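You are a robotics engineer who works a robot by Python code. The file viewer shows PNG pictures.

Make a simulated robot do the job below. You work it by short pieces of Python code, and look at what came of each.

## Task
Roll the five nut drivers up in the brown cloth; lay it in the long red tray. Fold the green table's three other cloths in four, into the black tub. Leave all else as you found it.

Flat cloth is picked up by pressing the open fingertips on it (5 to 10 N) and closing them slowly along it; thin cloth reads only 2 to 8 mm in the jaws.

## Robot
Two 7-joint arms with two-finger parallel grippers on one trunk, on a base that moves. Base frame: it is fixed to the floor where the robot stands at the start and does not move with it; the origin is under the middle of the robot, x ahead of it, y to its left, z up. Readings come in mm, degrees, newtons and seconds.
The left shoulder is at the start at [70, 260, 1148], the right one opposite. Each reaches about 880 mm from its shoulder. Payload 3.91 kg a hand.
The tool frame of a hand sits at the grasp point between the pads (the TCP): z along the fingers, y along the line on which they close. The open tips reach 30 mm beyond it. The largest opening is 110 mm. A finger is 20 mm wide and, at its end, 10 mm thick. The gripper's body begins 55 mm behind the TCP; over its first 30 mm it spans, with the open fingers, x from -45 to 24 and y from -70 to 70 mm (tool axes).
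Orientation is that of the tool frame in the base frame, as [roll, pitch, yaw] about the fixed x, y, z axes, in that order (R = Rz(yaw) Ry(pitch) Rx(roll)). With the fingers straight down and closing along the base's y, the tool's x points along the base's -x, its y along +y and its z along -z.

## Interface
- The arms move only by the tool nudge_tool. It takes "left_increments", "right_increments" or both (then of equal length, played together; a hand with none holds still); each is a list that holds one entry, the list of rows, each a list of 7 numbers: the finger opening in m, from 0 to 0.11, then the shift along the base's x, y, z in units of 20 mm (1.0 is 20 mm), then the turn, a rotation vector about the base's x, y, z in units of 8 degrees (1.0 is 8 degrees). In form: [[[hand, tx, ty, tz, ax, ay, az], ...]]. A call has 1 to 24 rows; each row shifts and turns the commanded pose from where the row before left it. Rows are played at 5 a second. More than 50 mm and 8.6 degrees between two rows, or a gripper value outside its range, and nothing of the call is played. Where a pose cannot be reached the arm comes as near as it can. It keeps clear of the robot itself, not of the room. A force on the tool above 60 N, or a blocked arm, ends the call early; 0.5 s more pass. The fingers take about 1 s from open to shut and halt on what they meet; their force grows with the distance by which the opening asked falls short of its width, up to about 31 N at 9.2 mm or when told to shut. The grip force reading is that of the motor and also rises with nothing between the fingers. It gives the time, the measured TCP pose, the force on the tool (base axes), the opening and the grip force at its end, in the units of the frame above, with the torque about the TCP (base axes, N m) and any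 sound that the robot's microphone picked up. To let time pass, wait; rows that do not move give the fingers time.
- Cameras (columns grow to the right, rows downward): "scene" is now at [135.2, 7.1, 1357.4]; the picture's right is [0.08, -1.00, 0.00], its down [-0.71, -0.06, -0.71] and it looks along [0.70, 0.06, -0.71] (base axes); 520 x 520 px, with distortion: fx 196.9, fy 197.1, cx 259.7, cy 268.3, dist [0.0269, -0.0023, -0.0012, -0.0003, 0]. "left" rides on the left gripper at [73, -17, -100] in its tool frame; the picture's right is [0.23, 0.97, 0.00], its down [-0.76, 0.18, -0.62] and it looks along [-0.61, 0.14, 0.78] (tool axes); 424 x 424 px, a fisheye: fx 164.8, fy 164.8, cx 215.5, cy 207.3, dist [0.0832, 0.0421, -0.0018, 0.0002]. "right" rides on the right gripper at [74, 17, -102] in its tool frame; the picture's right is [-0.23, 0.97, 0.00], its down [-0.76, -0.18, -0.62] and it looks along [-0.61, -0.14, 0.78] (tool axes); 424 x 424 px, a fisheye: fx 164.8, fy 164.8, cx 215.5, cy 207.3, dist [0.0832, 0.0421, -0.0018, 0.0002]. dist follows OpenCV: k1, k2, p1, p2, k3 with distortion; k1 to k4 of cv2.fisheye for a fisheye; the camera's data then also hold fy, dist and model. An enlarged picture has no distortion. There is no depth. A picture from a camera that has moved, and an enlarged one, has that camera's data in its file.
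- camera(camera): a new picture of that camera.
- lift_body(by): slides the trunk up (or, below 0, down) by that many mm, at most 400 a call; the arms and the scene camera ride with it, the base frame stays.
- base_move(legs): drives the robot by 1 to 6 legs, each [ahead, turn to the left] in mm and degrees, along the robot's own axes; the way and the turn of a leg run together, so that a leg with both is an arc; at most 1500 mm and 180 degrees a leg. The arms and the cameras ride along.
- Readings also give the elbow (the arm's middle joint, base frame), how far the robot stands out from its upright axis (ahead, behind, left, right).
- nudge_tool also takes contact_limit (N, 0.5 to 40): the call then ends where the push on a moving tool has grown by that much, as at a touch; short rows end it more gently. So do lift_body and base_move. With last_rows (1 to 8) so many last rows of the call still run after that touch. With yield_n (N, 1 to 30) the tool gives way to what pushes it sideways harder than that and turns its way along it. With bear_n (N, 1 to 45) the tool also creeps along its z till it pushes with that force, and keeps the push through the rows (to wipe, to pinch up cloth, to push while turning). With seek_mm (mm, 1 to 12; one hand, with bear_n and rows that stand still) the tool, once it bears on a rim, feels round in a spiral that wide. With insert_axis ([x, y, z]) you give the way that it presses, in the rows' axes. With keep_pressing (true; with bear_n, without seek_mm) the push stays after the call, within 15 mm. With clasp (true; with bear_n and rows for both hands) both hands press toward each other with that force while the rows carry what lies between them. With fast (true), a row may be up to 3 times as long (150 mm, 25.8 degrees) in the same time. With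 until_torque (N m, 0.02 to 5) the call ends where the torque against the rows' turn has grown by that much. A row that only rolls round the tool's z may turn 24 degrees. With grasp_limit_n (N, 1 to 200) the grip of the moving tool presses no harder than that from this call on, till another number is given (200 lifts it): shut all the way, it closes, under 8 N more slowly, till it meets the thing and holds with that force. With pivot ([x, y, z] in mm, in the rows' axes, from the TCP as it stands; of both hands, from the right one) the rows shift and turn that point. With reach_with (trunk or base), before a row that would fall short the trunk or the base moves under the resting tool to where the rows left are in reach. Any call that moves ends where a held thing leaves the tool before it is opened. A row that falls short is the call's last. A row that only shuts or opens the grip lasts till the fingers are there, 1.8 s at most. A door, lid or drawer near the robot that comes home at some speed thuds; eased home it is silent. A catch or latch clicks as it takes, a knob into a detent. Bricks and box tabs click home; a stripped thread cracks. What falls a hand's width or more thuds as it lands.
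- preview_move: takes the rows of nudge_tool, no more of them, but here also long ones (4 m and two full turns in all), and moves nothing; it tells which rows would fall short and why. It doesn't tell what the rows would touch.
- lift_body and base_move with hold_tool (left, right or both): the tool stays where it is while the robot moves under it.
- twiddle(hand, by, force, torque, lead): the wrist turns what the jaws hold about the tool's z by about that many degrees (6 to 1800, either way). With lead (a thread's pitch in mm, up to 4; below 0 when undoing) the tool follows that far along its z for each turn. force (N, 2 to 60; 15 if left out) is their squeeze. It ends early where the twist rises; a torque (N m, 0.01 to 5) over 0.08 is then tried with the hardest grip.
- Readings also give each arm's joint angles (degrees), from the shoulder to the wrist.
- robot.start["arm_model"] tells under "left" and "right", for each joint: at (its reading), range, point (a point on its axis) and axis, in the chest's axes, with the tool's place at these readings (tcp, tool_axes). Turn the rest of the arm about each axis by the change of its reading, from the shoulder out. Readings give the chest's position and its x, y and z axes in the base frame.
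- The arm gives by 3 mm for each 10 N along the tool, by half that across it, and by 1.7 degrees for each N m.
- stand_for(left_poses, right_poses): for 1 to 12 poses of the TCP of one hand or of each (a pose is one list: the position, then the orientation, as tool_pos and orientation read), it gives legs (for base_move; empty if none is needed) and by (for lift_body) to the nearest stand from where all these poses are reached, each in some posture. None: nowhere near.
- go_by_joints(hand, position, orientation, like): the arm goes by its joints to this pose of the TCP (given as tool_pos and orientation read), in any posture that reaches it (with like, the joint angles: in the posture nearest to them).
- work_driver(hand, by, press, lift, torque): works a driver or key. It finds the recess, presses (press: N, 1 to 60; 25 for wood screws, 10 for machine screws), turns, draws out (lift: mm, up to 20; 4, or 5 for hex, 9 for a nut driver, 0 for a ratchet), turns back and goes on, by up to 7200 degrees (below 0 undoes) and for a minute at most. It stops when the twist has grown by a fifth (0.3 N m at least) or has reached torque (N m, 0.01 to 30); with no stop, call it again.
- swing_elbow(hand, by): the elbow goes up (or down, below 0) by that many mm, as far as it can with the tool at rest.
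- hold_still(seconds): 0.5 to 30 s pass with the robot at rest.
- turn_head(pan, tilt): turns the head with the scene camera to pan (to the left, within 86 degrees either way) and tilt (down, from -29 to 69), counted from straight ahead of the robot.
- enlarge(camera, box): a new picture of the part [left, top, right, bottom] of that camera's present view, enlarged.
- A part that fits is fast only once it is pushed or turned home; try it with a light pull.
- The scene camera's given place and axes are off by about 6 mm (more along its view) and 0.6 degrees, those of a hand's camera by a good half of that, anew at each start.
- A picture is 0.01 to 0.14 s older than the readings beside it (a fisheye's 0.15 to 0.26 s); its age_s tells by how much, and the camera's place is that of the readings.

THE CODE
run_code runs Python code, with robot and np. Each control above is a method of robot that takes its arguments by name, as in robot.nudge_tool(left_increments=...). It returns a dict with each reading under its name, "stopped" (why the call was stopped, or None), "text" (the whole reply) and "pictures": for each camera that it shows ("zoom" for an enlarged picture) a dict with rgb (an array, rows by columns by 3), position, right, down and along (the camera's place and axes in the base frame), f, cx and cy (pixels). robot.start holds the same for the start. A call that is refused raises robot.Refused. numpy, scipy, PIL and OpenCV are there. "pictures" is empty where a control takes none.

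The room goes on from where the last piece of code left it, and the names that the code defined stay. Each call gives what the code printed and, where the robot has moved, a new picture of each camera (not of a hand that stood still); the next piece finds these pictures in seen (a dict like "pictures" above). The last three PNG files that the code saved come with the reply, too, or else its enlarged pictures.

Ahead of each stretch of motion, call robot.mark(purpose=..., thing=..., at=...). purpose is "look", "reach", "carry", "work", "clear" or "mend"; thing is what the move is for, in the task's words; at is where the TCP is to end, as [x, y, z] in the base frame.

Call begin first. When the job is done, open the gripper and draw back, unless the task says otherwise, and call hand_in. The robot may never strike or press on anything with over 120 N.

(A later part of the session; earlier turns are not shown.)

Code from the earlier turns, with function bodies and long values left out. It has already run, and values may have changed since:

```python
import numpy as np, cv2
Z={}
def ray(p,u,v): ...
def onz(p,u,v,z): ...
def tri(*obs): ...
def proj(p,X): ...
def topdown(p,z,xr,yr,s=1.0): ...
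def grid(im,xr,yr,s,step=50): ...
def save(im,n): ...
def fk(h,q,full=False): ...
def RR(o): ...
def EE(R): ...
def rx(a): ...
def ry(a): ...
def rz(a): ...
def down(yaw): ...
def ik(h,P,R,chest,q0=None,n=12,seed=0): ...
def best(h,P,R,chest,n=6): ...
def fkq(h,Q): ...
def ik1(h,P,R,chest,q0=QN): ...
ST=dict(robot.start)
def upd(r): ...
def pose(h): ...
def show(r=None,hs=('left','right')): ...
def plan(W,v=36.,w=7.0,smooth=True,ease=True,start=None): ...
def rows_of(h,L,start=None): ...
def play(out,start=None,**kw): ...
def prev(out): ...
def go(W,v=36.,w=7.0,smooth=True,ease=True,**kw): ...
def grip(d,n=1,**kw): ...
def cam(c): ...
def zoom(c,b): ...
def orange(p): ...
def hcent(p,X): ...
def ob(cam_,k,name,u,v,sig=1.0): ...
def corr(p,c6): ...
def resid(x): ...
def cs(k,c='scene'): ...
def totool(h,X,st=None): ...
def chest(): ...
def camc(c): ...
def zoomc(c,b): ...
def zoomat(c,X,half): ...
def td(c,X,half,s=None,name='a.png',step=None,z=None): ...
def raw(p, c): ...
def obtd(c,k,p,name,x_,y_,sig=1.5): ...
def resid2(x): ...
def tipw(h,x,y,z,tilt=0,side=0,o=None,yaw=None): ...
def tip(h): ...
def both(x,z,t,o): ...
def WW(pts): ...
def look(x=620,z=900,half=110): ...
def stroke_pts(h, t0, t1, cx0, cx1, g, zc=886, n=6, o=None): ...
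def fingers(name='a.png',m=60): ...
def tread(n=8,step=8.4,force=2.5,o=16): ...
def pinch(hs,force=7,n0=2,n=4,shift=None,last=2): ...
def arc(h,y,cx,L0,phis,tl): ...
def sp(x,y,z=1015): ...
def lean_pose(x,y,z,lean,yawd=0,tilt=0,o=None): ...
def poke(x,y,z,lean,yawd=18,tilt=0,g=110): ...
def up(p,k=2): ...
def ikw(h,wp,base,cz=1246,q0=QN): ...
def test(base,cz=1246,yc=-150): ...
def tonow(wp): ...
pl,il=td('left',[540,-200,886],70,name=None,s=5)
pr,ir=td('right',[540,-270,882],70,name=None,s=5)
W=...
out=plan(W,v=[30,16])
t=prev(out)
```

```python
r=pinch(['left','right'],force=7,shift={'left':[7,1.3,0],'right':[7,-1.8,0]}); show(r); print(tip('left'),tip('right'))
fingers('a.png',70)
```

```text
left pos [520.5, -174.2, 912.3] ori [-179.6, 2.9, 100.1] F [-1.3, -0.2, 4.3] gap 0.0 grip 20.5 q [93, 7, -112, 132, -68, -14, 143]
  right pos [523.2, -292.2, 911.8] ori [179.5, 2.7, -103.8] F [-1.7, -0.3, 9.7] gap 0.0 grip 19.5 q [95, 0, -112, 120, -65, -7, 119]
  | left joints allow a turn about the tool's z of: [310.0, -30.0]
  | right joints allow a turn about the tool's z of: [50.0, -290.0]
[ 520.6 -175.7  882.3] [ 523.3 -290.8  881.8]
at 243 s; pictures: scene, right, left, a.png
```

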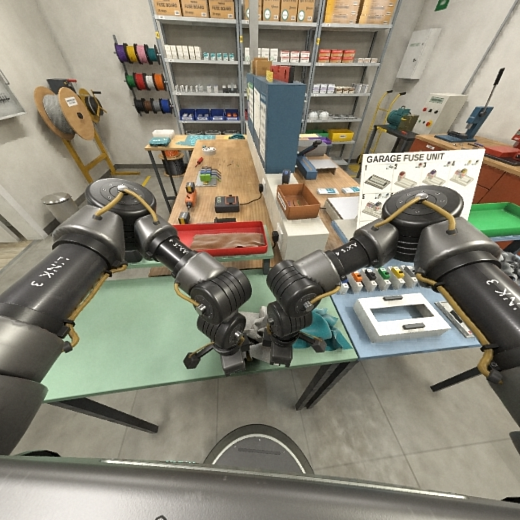

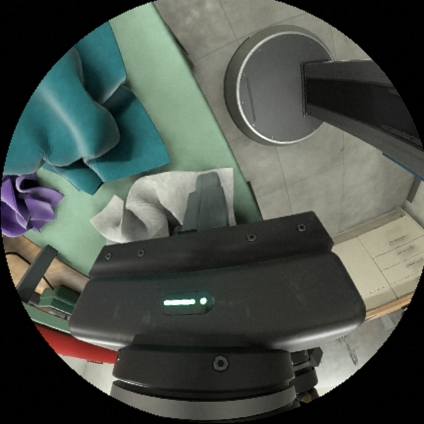

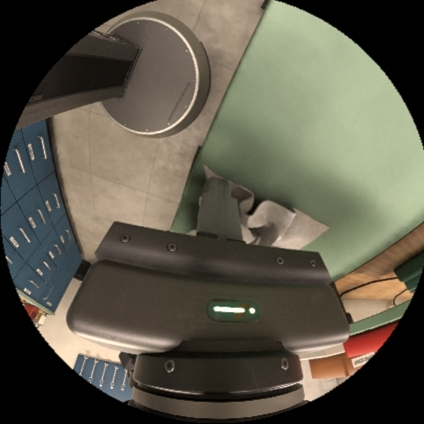

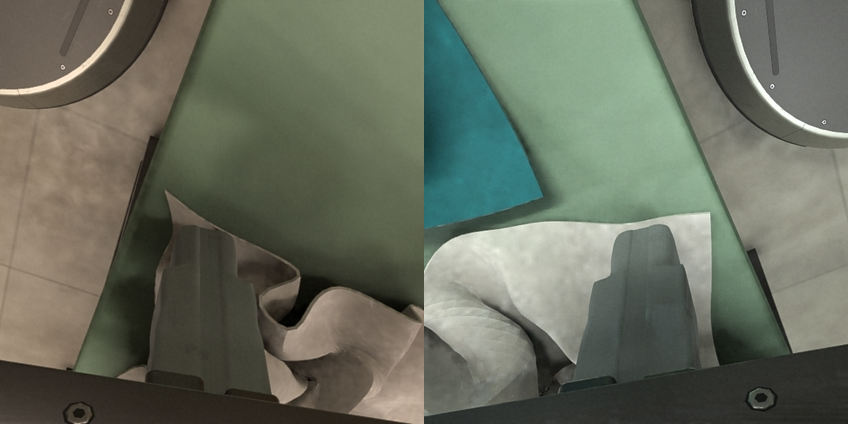

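```python
W={'left':[tipw('left',521,-175,890,yaw=100,o=0),tipw('left',521,-174,890,yaw=100,o=27),tipw('left',521,-174,883,yaw=100,o=27)],
   'right':[tipw('right',524,-291.5,889,yaw=-104,o=0),tipw('right',524.5,-292.5,889,yaw=-104,o=27),tipw('right',524.5,-292.5,882.5,yaw=-104,o=27)]}
# explicit rows: up, open on the way, down
L={'left':[tipw('left',520.6,-175,889,yaw=100,side=1,o=0),tipw('left',521,-174,893,yaw=100,o=27),tipw('left',521,-174,890,yaw=100,o=27),tipw('left',521,-174,886,yaw=100,o=27),tipw('left',521,-174,882.7,yaw=100,o=27)],
   'right':[tipw('right',523.5,-291.5,888,yaw=-104,side=1,o=0),tipw('right',524.5,-292.5,892,yaw=-104,o=27),tipw('right',524.5,-292.5,889,yaw=-104,o=27),tipw('right',524.5,-292.5,886,yaw=-104,o=27),tipw('right',524.5,-292.5,882.5,yaw=-104,o=27)]}
t=prev(L); print(t)
if 'every row' in t:
    robot.mark(purpose='mend',thing='white cloth',at=[521,-174,912])
    r=play(L); show(r); print(tip('left'),tip('right')); fingers('a.png',70)
```

```text
every row is in reach
  left pos [522.2, -173.8, 912.0] ori [180.0, 0.2, 100.1] F [0.1, -0.2, 3.6] gap 26.9 grip 0.0 q [94, 5, -113, 131, -69, -11, 144]
  right pos [525.5, -293.1, 911.7] ori [179.9, 0.2, -104.4] F [0.9, 0.2, 5.3] gap 26.9 grip 0.3 q [95, -1, -112, 119, -66, -6, 121]
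  | left joints allow a turn about the tool's z of: [310.0, -20.0]
  | right joints allow a turn about the tool's z of: [50.0, -290.0]
[ 522.2 -173.9  882. ] [ 525.5 -293.   881.7]
at 245 s; pictures: scene, right, left, a.png
```

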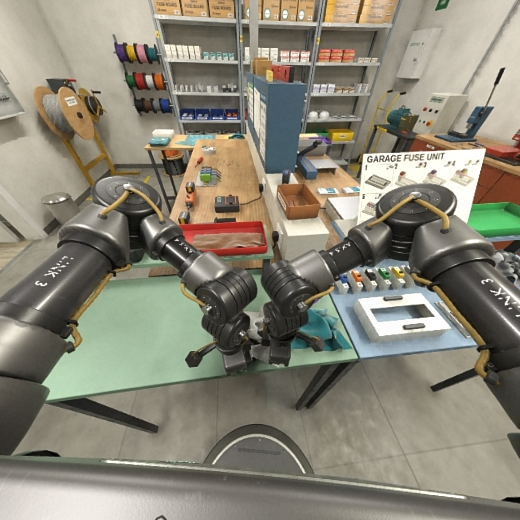

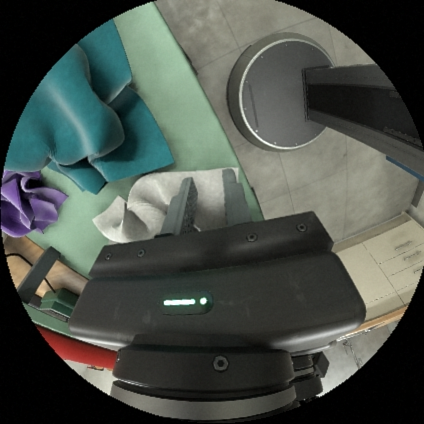

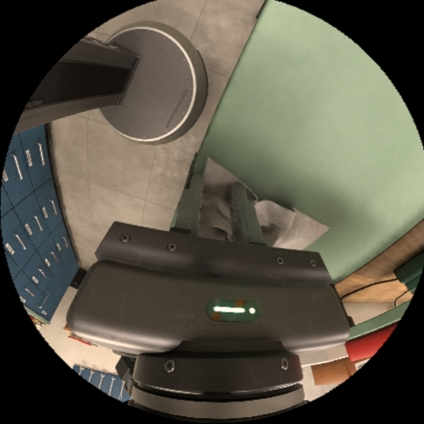

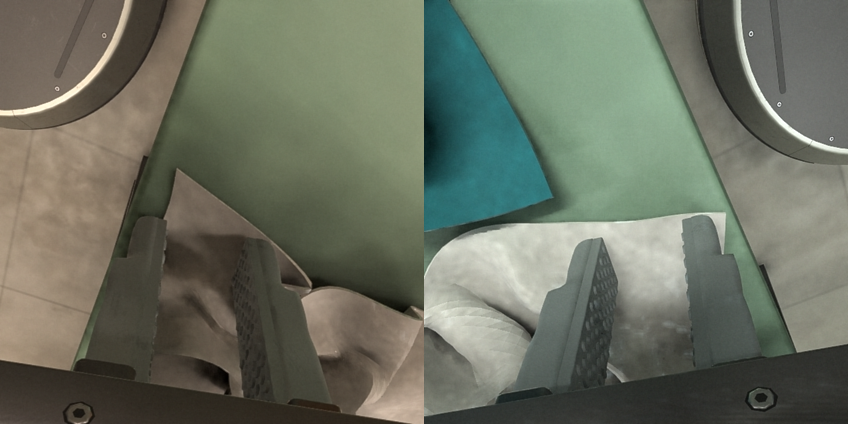

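```python
zl=zoomc('left',[185,150,245,210]); ps=zoomat('scene',[515,-170,885],45)
save(np.hstack([up(zl,1.8),cv2.resize(ps['rgb'],(763,763),interpolation=cv2.INTER_CUBIC)]),'a.png')
td('left',[520,-175,882],40,name='b.png',step=10)
```

```text
at 245 s; pictures: a.png, b.png
```

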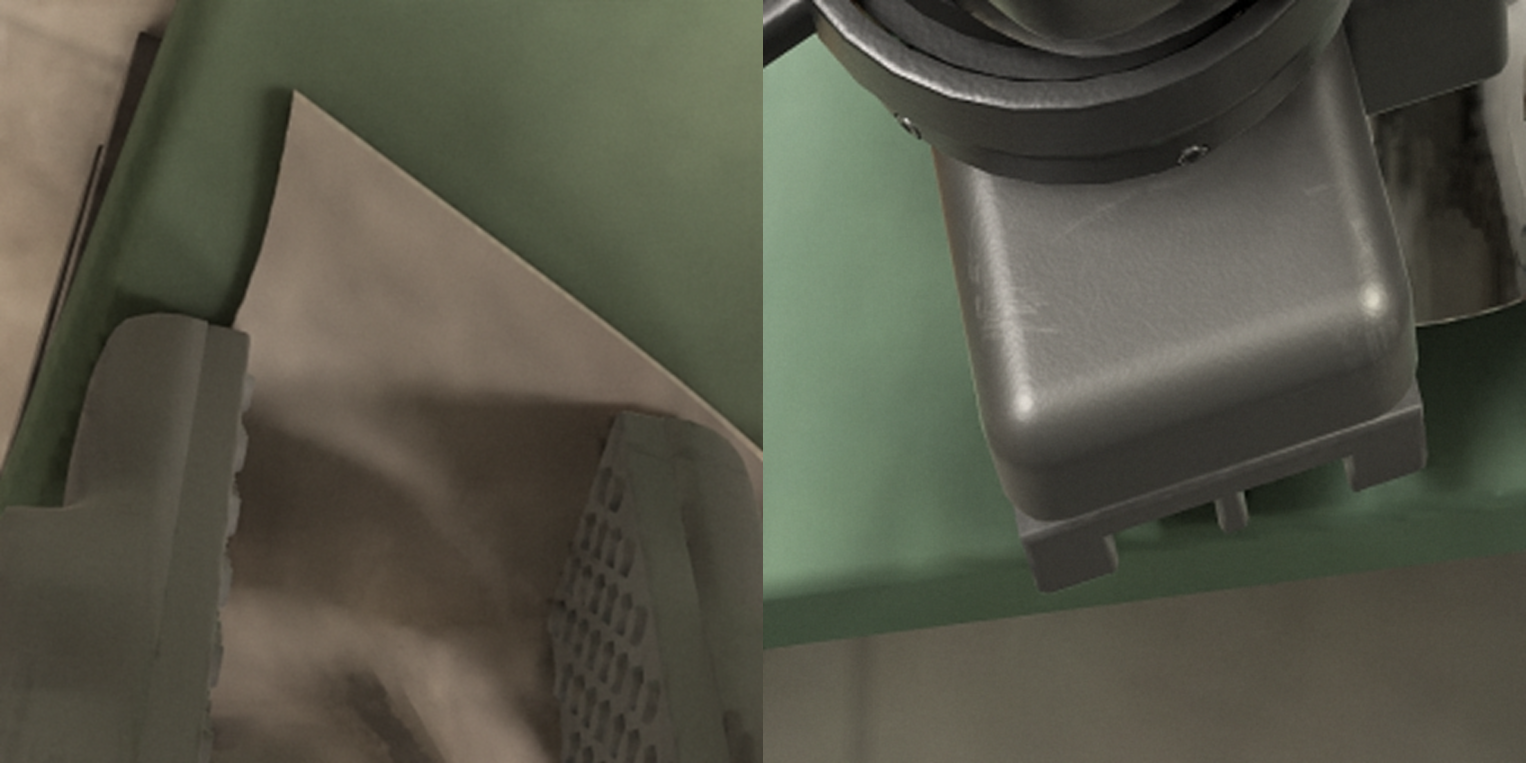

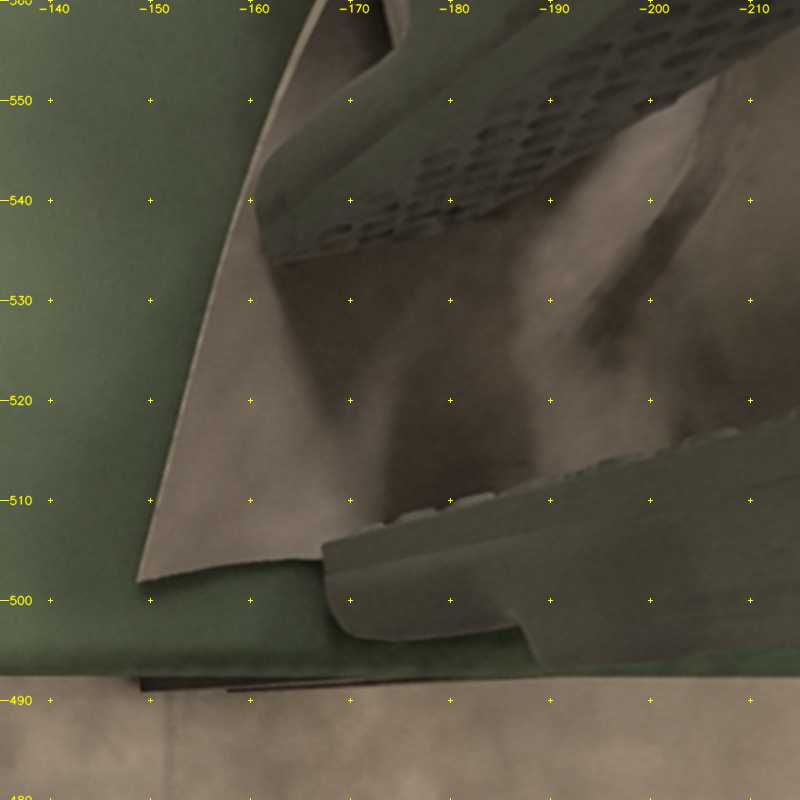

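```python
L={'left':[tipw('left',522.5,-173,889,yaw=98,o=27),tipw('left',525,-168,891,yaw=94,o=27),tipw('left',526,-166.5,887,yaw=91,o=27),tipw('left',526,-166.5,883,yaw=91,o=27)]}
r=play(L); show(r,('left',)); print(tip('left')); td('left',[520,-170,882],40,name='b.png',step=10)
```

```text
left pos [525.9, -166.7, 912.2] ori [180.0, -0.2, 91.1] F [0.0, -0.1, 1.3] gap 26.9 grip 0.1 q [94, 7, -113, 131, -70, -11, 134]
  | left joints allow a turn about the tool's z of: [300.0, -30.0]
[ 525.9 -166.6  882.2]
at 246 s; pictures: scene, left, b.png
```

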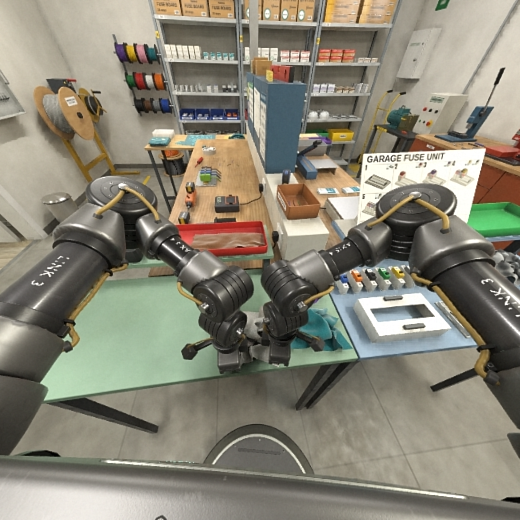

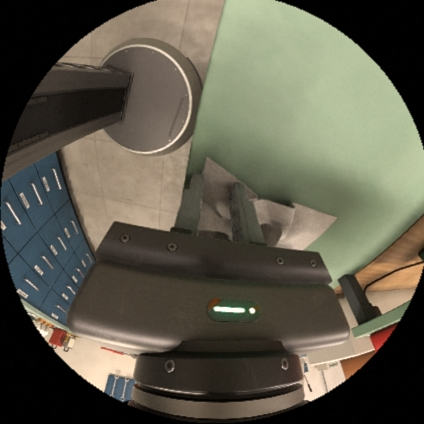

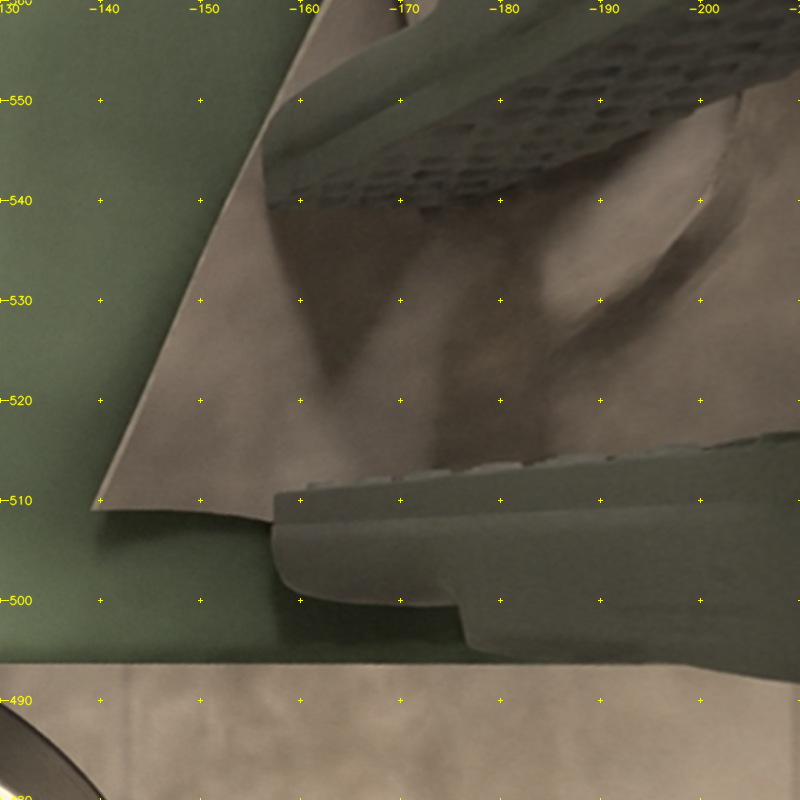

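```python
r=pinch(['left','right'],force=8,n0=2,n=6,shift={'left':[-13,0,0],'right':[-11,2.7,0]}); show(r); print(tip('left'),tip('right'))
fingers('a.png',60)
```

```text
left pos [513.2, -166.7, 911.9] ori [179.8, 0.1, 91.1] F [0.6, 0.3, 7.1] gap 3.4 grip 3.6 q [93, 5, -113, 133, -70, -12, 137]
  right pos [515.5, -290.8, 911.6] ori [179.9, 0.2, -104.1] F [1.7, -0.9, 8.1] gap 0.0 grip 25.1 q [95, -1, -112, 121, -67, -7, 123]
  | left joints allow a turn about the tool's z of: [310.0, -30.0]
  | right joints allow a turn about the tool's z of: [50.0, -300.0]
[ 513.3 -166.8  881.9] [ 515.5 -290.7  881.6]
at 248 s; pictures: scene, right, left, a.png
```

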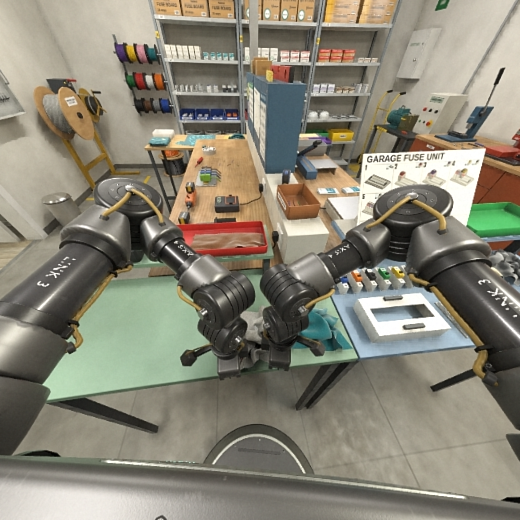

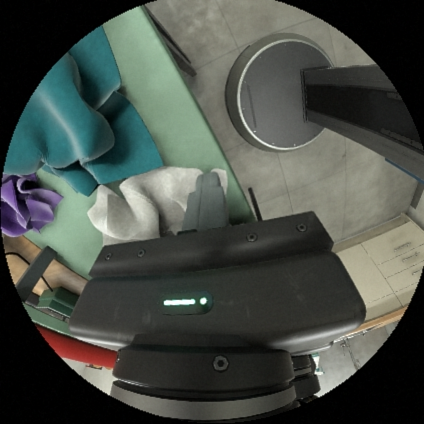

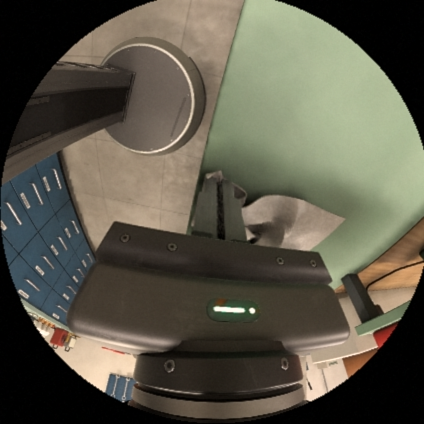

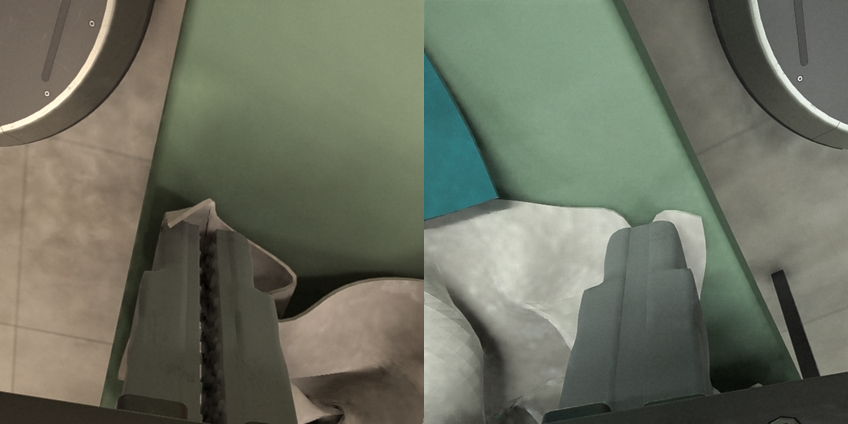

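```python
W={'left':[tipw('left',516,-164,905,yaw=91,o=0),tipw('left',545,-130,1000,yaw=90,o=0),tipw('left',575,-112,1135,yaw=90,o=0)],
   'right':[tipw('right',518,-290,905,yaw=-102,o=0),tipw('right',545,-283,1000,yaw=-90,o=0),tipw('right',575,-277,1135,yaw=-85,o=0)]}
out=plan(W,v=[14,30,34]); t=prev(out); print(t)
if 'every row' in t:
    robot.mark(purpose='work',thing='white cloth',at=[575,-112,1165])
    r=play(out); show(r); print(tip('left'),tip('right'))
    ps=zoomc('scene',[190,230,330,370]); save(up(ps,1.6),'a.png'); fingers('b.png',110)
```

```text
every row is in reach
  left pos [574.9, -112.1, 1162.8] ori [-179.7, -0.5, 90.0] F [-0.1, 0.0, -0.6] gap 2.2 grip 31.7 q [130, 25, -100, 133, -69, 32, 121]
  right pos [574.1, -276.3, 1163.2] ori [-180.0, 0.1, -85.1] F [0.3, 0.1, -0.4] gap 0.0 grip 24.5 q [126, 2, -98, 110, -69, 32, 94]
  | left joints allow a turn about the tool's z of: [290.0, -50.0]
  | right joints allow a turn about the tool's z of: [80.0, -270.0]
[ 574.7 -111.8 1132.8] [ 574.1 -276.2 1133.2]
at 252 s; pictures: scene, right, left, a.png, b.png
```

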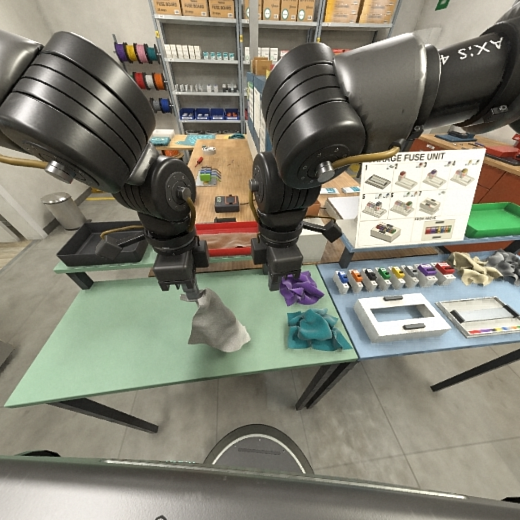

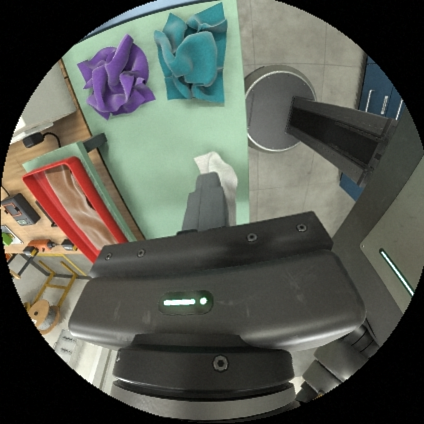

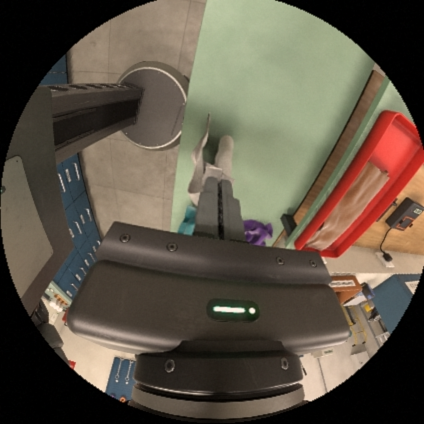

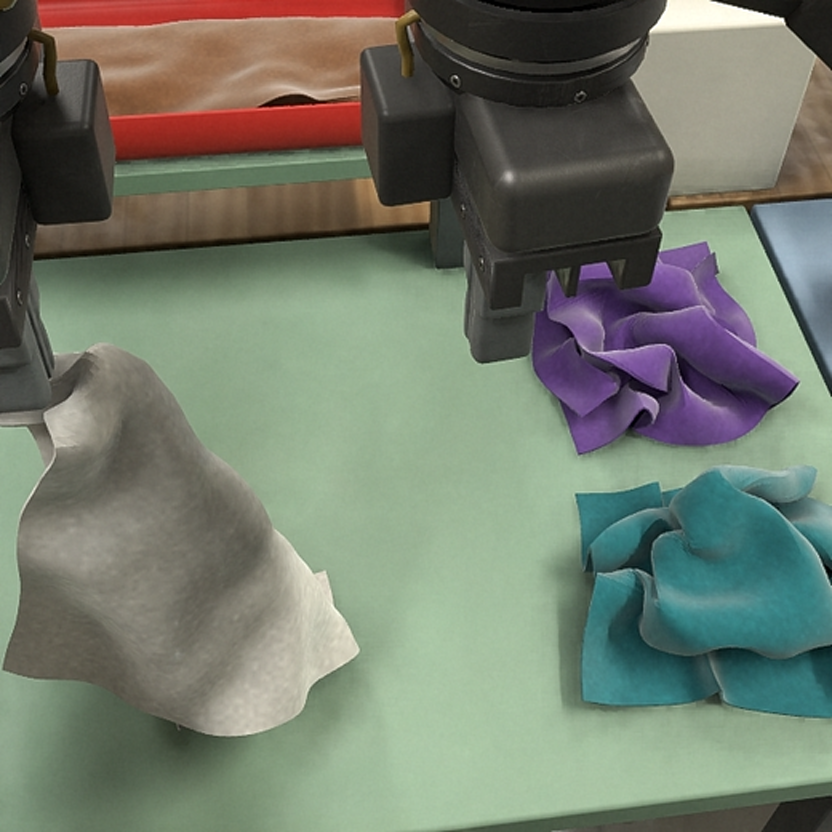

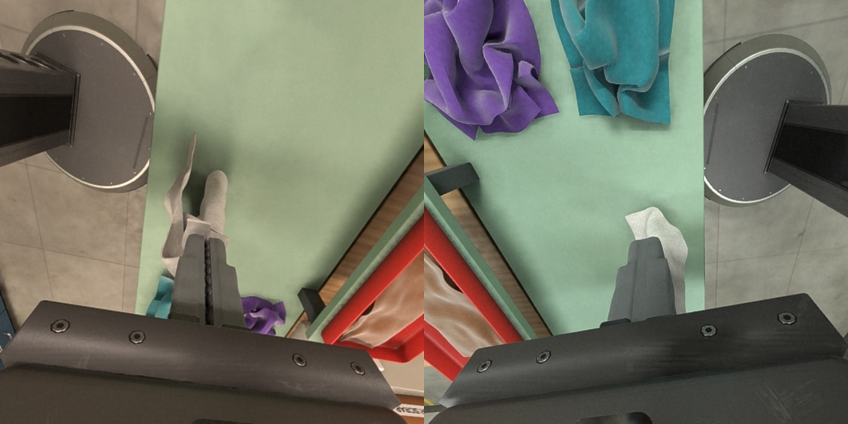

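```python
ps=zoomc('scene',[170,275,265,370]); zl=zoomc('left',[170,100,270,200]); zr=zoomc('right',[170,135,260,225])
save(up(ps,1.7),'a.png'); save(np.hstack([up(zl,1.8),up(zr,1.8)]),'b.png')
```

```text
at 253 s; pictures: a.png, b.png
```

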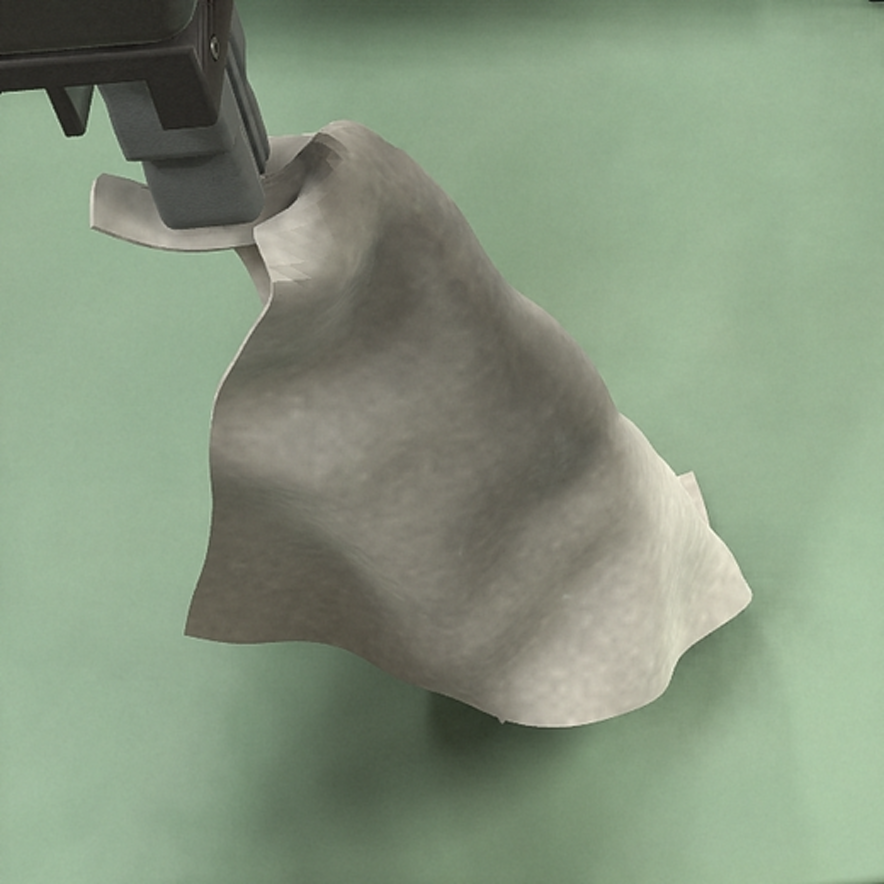

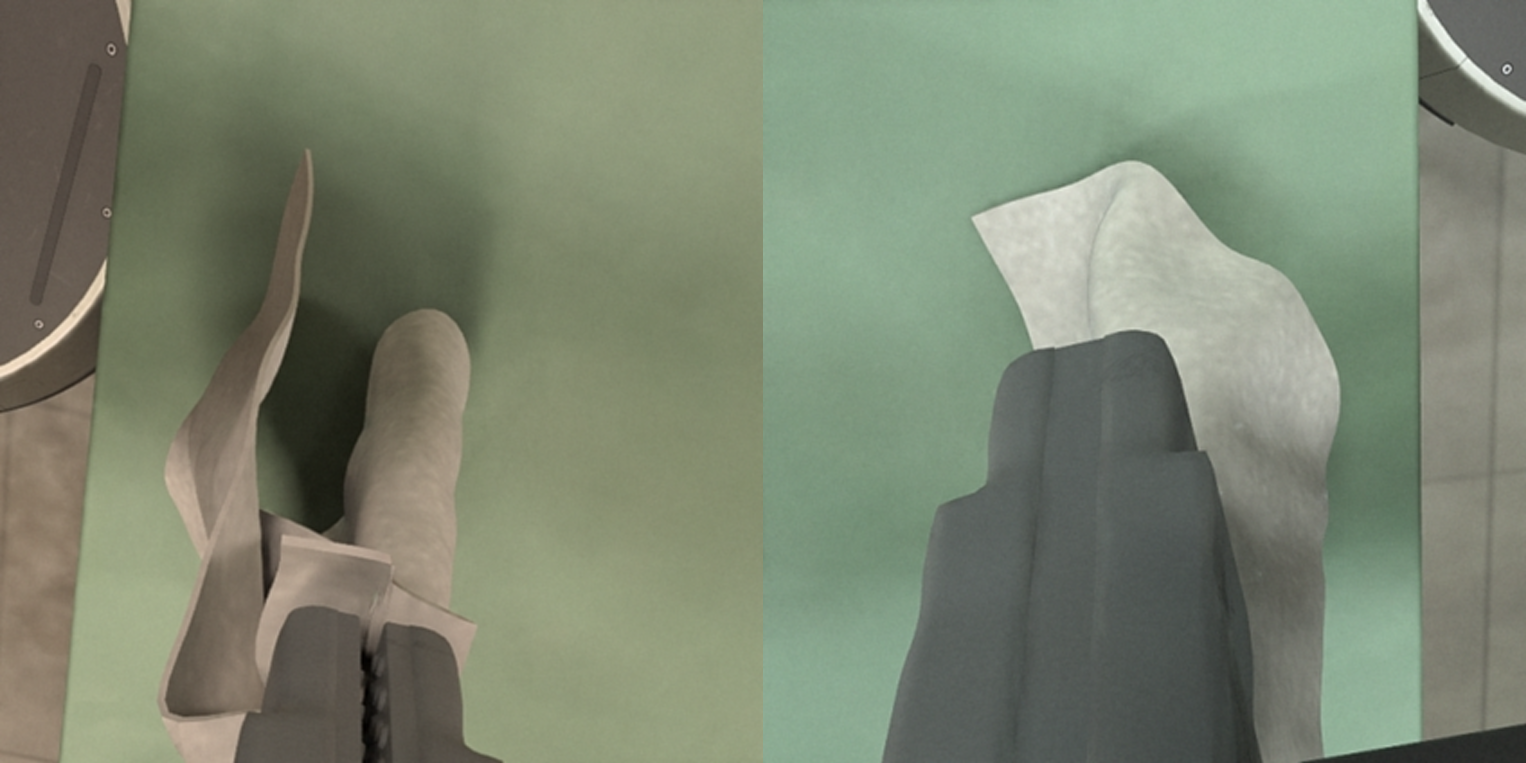

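```python
print('C',tri((ps,186/1.7,633/1.7),(zl,308/1.8,150/1.8)))
print('D',tri((ps,693/1.7,473/1.7),(zr,(972-763)/1.8,217/1.8)))
print('bulge',tri((ps,752/1.7,597/1.7),(zr,(1130-763)/1.8,161/1.8)))
print('B',tri((ps,92/1.7,226/1.7),(zl,281/1.8,536/1.8)), 'B2',tri((ps,97/1.7,176/1.7),(zl,388/1.8,549/1.8)))
print('edge',tri((ps,254/1.7,229/1.7),(zl,163/1.8,712/1.8)))
print('A if on table',onz(ps,502/1.7,722/1.7,882),onz(ps,502/1.7,722/1.7,910))
print(ps['position'])
```

```text
C (array([552.3, -70.7, 964.8]), [0.4, 0.4])
D (array([ 629.3, -210. ,  882.1]), [1.1, 1.1])
bulge (array([ 578.3, -224.8,  894. ]), [1.8, 1.8])
B (array([ 559.7,  -91.1, 1137.8]), [0.6, 0.6]) B2 (array([ 573.4,  -89.9, 1137. ]), [0.6, 0.6])
edge (array([ 550.9, -123.2, 1138.8]), [3.9, 3.9])
A if on table [ 552.2 -146.4  882. ] [ 540.6 -149.6  910. ]
[ 315.8 -212.4 1455. ]
at 253 s; pictures: none, as the robot has not moved
```

```python
def ikn(h,wp,q0=None):
    b=ST['robot x, y, heading']; c=chest(); A=np.array(ST['chest axes'],float)
    P2=A@(wp[0]-c); R2=A@wp[1]
    u,_,vt=np.linalg.svd(R2); R2=u@vt
    return ik(h,P2,R2,np.zeros(3),q0=ST[h+'_joint angles'] if q0 is None else q0,n=1)[0]
def tipR(x,y,z,R,o=None): return (np.array([x,y,z],float)-30*R[:,2],R,o)
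for xy in [(660,-60),(690,-60),(690,-110),(700,0)]:
    for yaw in (140,160):
        e,m,q=ikn('left',tipw('left',xy[0],xy[1],1205,yaw=yaw)); print(xy,yaw,round(e,1),round(m),q.round())
for xy in [(650,-60),(650,-110)]:
  for az in (0,-15,-30):
    for tl in (-40,-55,-70):
        R=rz(az)@ry(tl)@down(-180); e,m,q=ikn('right',tipR(xy[0],xy[1],1045,R),q0=[110,10,-100,110,-60,20,10]); print(xy,az,tl,round(e,1),round(m),q.round())
```

```text
(660, -60) 140 0.0 15 [ 145.   29. -121.  115.  -69.   42.  142.]
(660, -60) 160 0.0 10 [ 145.   29. -120.  115.  -70.   42.  162.]
(690, -60) 140 0.0 15 [ 144.   27. -125.  108.  -69.   43.  136.]
(690, -60) 160 0.0 14 [ 144.   27. -124.  108.  -70.   43.  156.]
(690, -110) 140 0.0 16 [ 142.   20. -122.  104.  -68.   44.  140.]
(690, -110) 160 0.0 12 [ 141.   21. -121.  104.  -69.   43.  160.]
(700, 0) 140 0.0 12 [ 147.   32. -130.  108.  -72.   42.  127.]
(700, 0) 160 0.0 11 [ 147.   33. -129.  108.  -73.   42.  147.]
(650, -60) 0 -40 68.6 0 [ 94. -23. -84.  86. -84. -31. 172.]
(650, -60) 0 -55 0.0 1 [  57.  -22.  -85.  100.    4. -114.   75.]
(650, -60) 0 -70 0.0 1 [  64.  -22.  -95.  101.  -11. -113.  100.]
(650, -60) -15 -40 75.8 0 [ 105.  -23.  -92.   95.  -84.  -22. -153.]
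(650, -60) -15 -55 100.3 0 [ 103.  -23.  -95.  100.  -84.  -35. -152.]
(650, -60) -15 -70 34.8 0 [  64.  -23.  -95.   96.   -7. -115.  102.]
(650, -60) -30 -40 101.1 0 [ 107.  -23.  -92.   92.  -84.  -15. -142.]
(650, -60) -30 -55 131.4 0 [ 107.  -23.  -95.   97.  -84.  -25. -141.]
(650, -60) -30 -70 162.6 0 [ 102.  -23.  -99.   98.  -84.  -40. -147.]
(650, -110) 0 -40 72.3 0 [ 99. -21. -88.  87. -84. -23. 172.]
(650, -110) 0 -55 2.6 0 [  55.  -15.  -81.  110.   -0. -115.   75.]
(650, -110) 0 -70 0.0 0 [  64.  -15.  -94.  110.  -13. -115.  100.]
(650, -110) -15 -40 49.2 0 [ 110.  -23.  -97.   99.  -84.  -17. -147.]
(650, -110) -15 -55 78.4 0 [ 110.  -23. -100.  105.  -84.  -28. -143.]
(650, -110) -15 -70 36.8 0 [  67.  -18.  -98.  101.   -0. -115.   99.]
(650, -110) -30 -40 73.5 0 [ 112.  -23.  -97.   96.  -84.  -10. -136.]
(650, -110) -30 -55 107.0 0 [ 113.  -23. -100.  101.  -84.  -19. -134.]
(650, -110) -30 -70 142.5 0 [ 112.  -23. -104.  104.  -84.  -29. -135.]
at 253 s; pictures: none, as the robot has not moved
```

```python
print([onz(zl,430/1.8,310/1.8,z).round() for z in (890,920,950)])
W={'left':[tipw('left',610,-180,1180,yaw=145,o=0),tipw('left',650,-115,1090,yaw=150,o=0),tipw('left',715,-5,945,yaw=150,o=0)],
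   'right':[tipw('right',560,-385,1110,yaw=-95,o=15),tipw('right',555,-350,1050,yaw=-105,o=34),tipw('right',560,-270,990,yaw=-115,o=34)]}
out=plan(W,v=[26,30,30],w=7.5); print(len(out['left'])); t=prev(out); print(t)
for wp in W['left']: print(ikn('left',wp))
for P in [(600,-125),(600,-100),(630,-130)]: print(P,ikn('right',tipw('right',P[0],P[1],882,yaw=-120)))
```

```text
[array([ 599., -114.,  890.]), array([ 596., -108.,  920.]), array([ 592., -101.,  950.])]
19
every row is in reach
(np.float64(0.0005813874933511108), np.float64(3.939457482561636), array([ 137.7,   15.3, -108. ,  115.5,  -65. ,   39.4,  168.1]))
(np.float64(0.0006408684455355074), np.float64(5.713358127547082), array([ 127.9,   23.9, -115.2,  120.9,  -65. ,   25.2,  166.3]))
(np.float64(0.0004061734389322072), np.float64(17.069509136220773), array([ 108.3,   38.8, -121. ,  112.4,  -66.9,    6. ,  142.3]))
(600, -125) (np.float64(1.1535230311613895), np.float64(3.552713678800501e-15), array([ 83.5, -23. , -96.8,  74. , -84. ,  -4.6, 115.8]))
(600, -100) (np.float64(15.430056469720927), np.float64(3.552713678800501e-15), array([ 81. , -23. , -93.6,  73.4, -84. ,  -8.1, 114.7]))
(630, -130) (np.float64(2.3347209398918456), np.float64(3.552713678800501e-15), array([ 83.2, -23. , -95.9,  66.7, -84. ,  -4.5, 108.4]))
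at 253 s; pictures: scene
```

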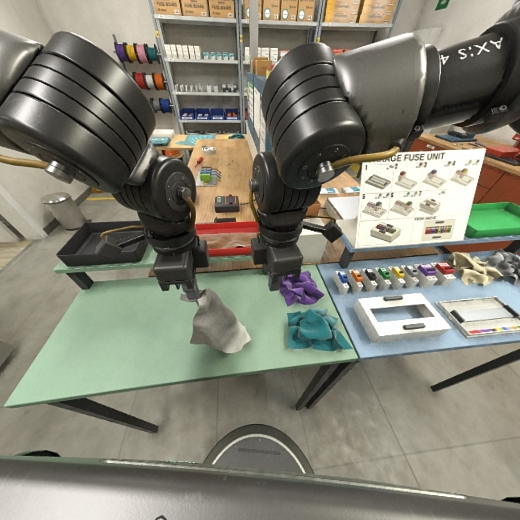

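```python
W={'left':[tipw('left',610,-200,1178,yaw=142,o=0),tipw('left',650,-145,1085,yaw=148,o=0),tipw('left',718,-50,955,yaw=148,o=0)],
   'right':[tipw('right',555,-395,1110,yaw=-95,o=15),tipw('right',550,-370,1050,yaw=-105,o=34),tipw('right',555,-290,985,yaw=-115,o=34)]}
out=plan(W,v=[26,30,30],w=7.5); t=prev(out); print(t)
if 'every row' in t:
    robot.mark(purpose='mend',thing='white cloth',at=[718,-50,985])
    r=play(out); show(r); print(tip('left'),tip('right'))
    ps,_=td('scene',[640,-160,890],160,name='a.png'); save(up(ps,1.6),'b.png'); zr=zoomat('right',[620,-180,890],130); zl=zoomat('left',[640,-160,890],130); save(np.hstack([up(zl,1.7),up(zr,1.7)]),'c.png')
```

```text
every row is in reach
  left pos [717.9, -49.6, 985.2] ori [180.0, 0.5, 147.6] F [-0.3, -0.3, 0.1] gap 1.9 grip 31.2 q [110, 31, -123, 110, -63, 8, 145]
  right pos [554.6, -290.4, 1014.1] ori [179.8, -0.1, -115.2] F [0.4, 0.1, -0.1] gap 35.0 grip 0.1 q [108, 1, -105, 118, -68, 9, 130]
  | left joints allow a turn about the tool's z of: [320.0, -30.0]
  | right joints allow a turn about the tool's z of: [40.0, -300.0]
[718.1 -49.7 955.2] [ 554.5 -290.4  984.1]
at 258 s; pictures: scene, right, left, a.png, b.png, c.png
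```

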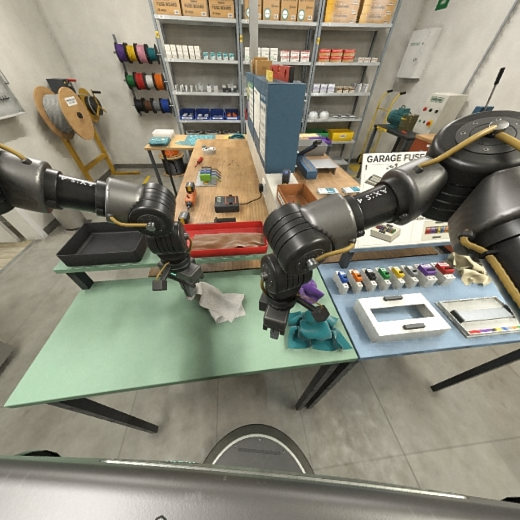

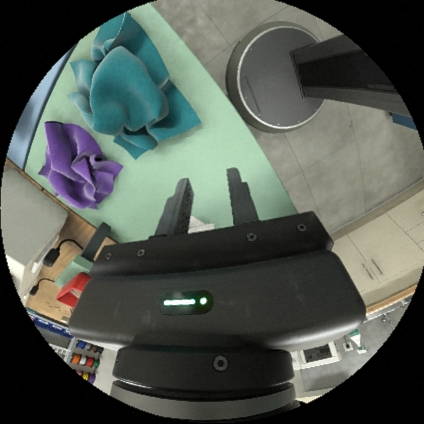

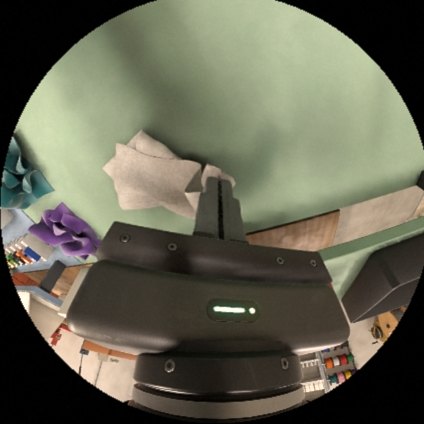

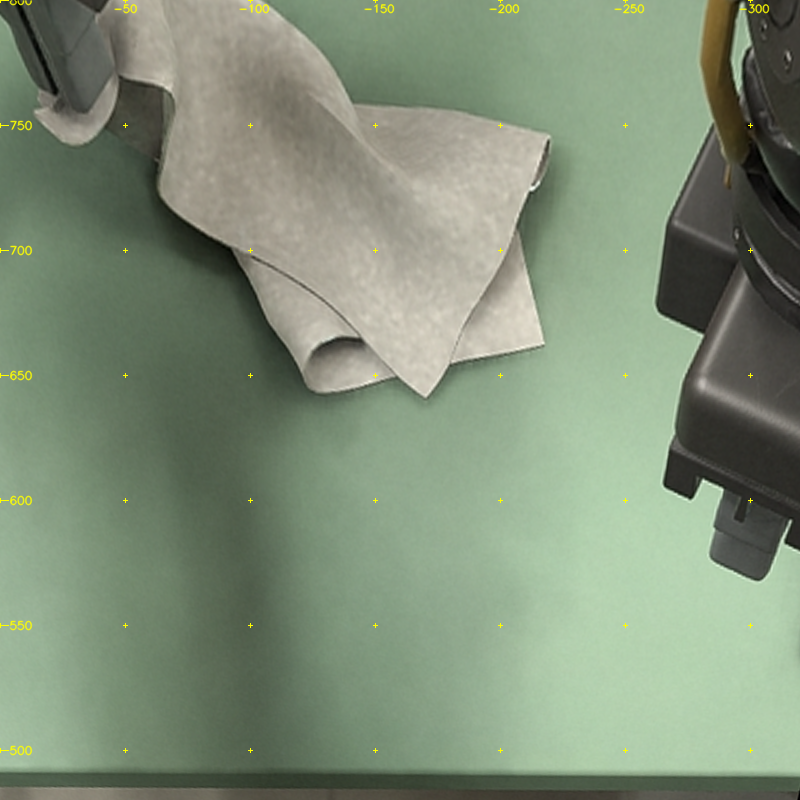

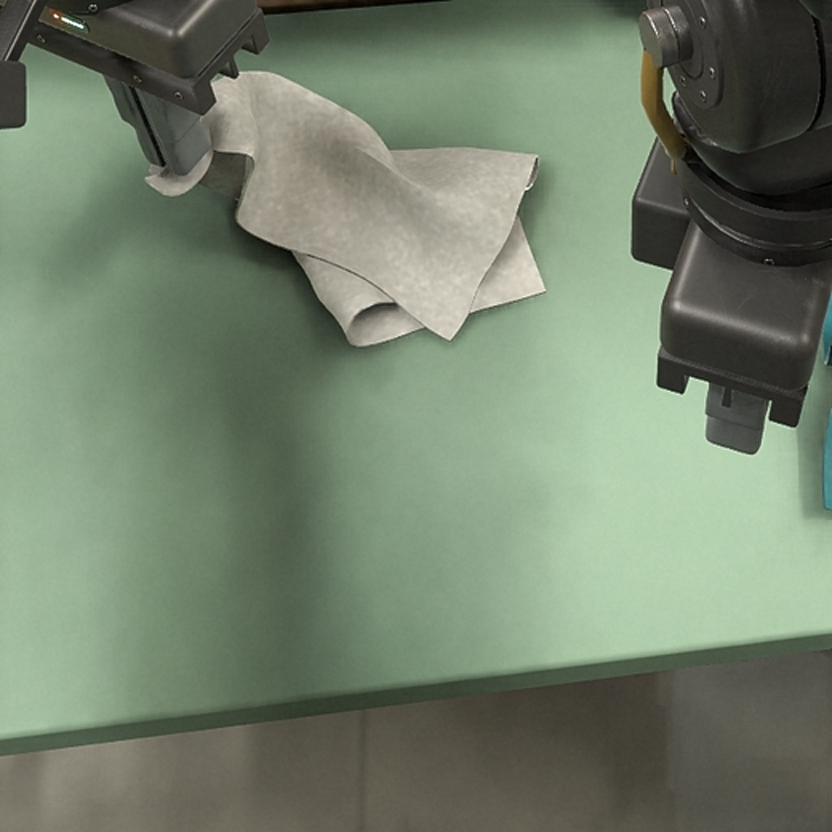

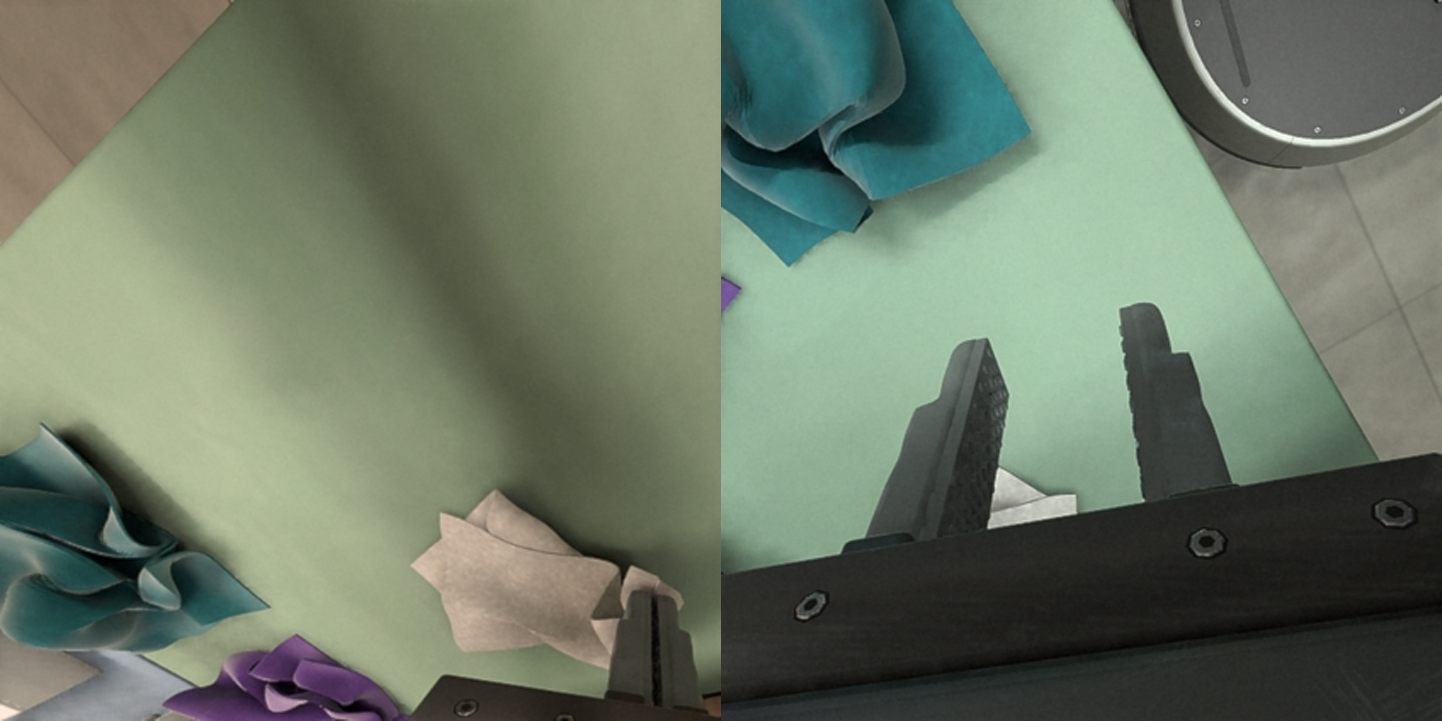

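```python
print('C',tri((ps,451/1.6,341/1.6),(zl,441/1.7,512/1.7),(zr,(1076-721)/1.7,495/1.7)))
print('D',tri((ps,546/1.6,292/1.6),(zl,411/1.7,567/1.7)))
print('tube',tri((ps,354/1.6,345/1.6),(zl,496/1.7,489/1.7)))
print('fold',tri((ps,538/1.6,156/1.6),(zl,462/1.7,650/1.7)))
zl=zoomc('left',[95,120,205,230]); ps=zoomat('scene',[690,-150,895],85); zr=zoomc('right',[180,200,230,250])
save(up(zl,2),'a.png'); save(up(ps,1.7),'b.png'); save(zr['rgb'],'c.png')
```

```text
C (array([ 645.2, -169.6,  882.6]), [0.9, 0.4, 0.7])
D (array([ 668. , -218.5,  881.1]), [1.1, 1.1])
tube (array([ 645.5, -124.7,  887. ]), [0.1, 0.1])
fold (array([ 737.1, -220.1,  899.5]), [0.4, 0.4])
at 258 s; pictures: a.png, b.png, c.png
```

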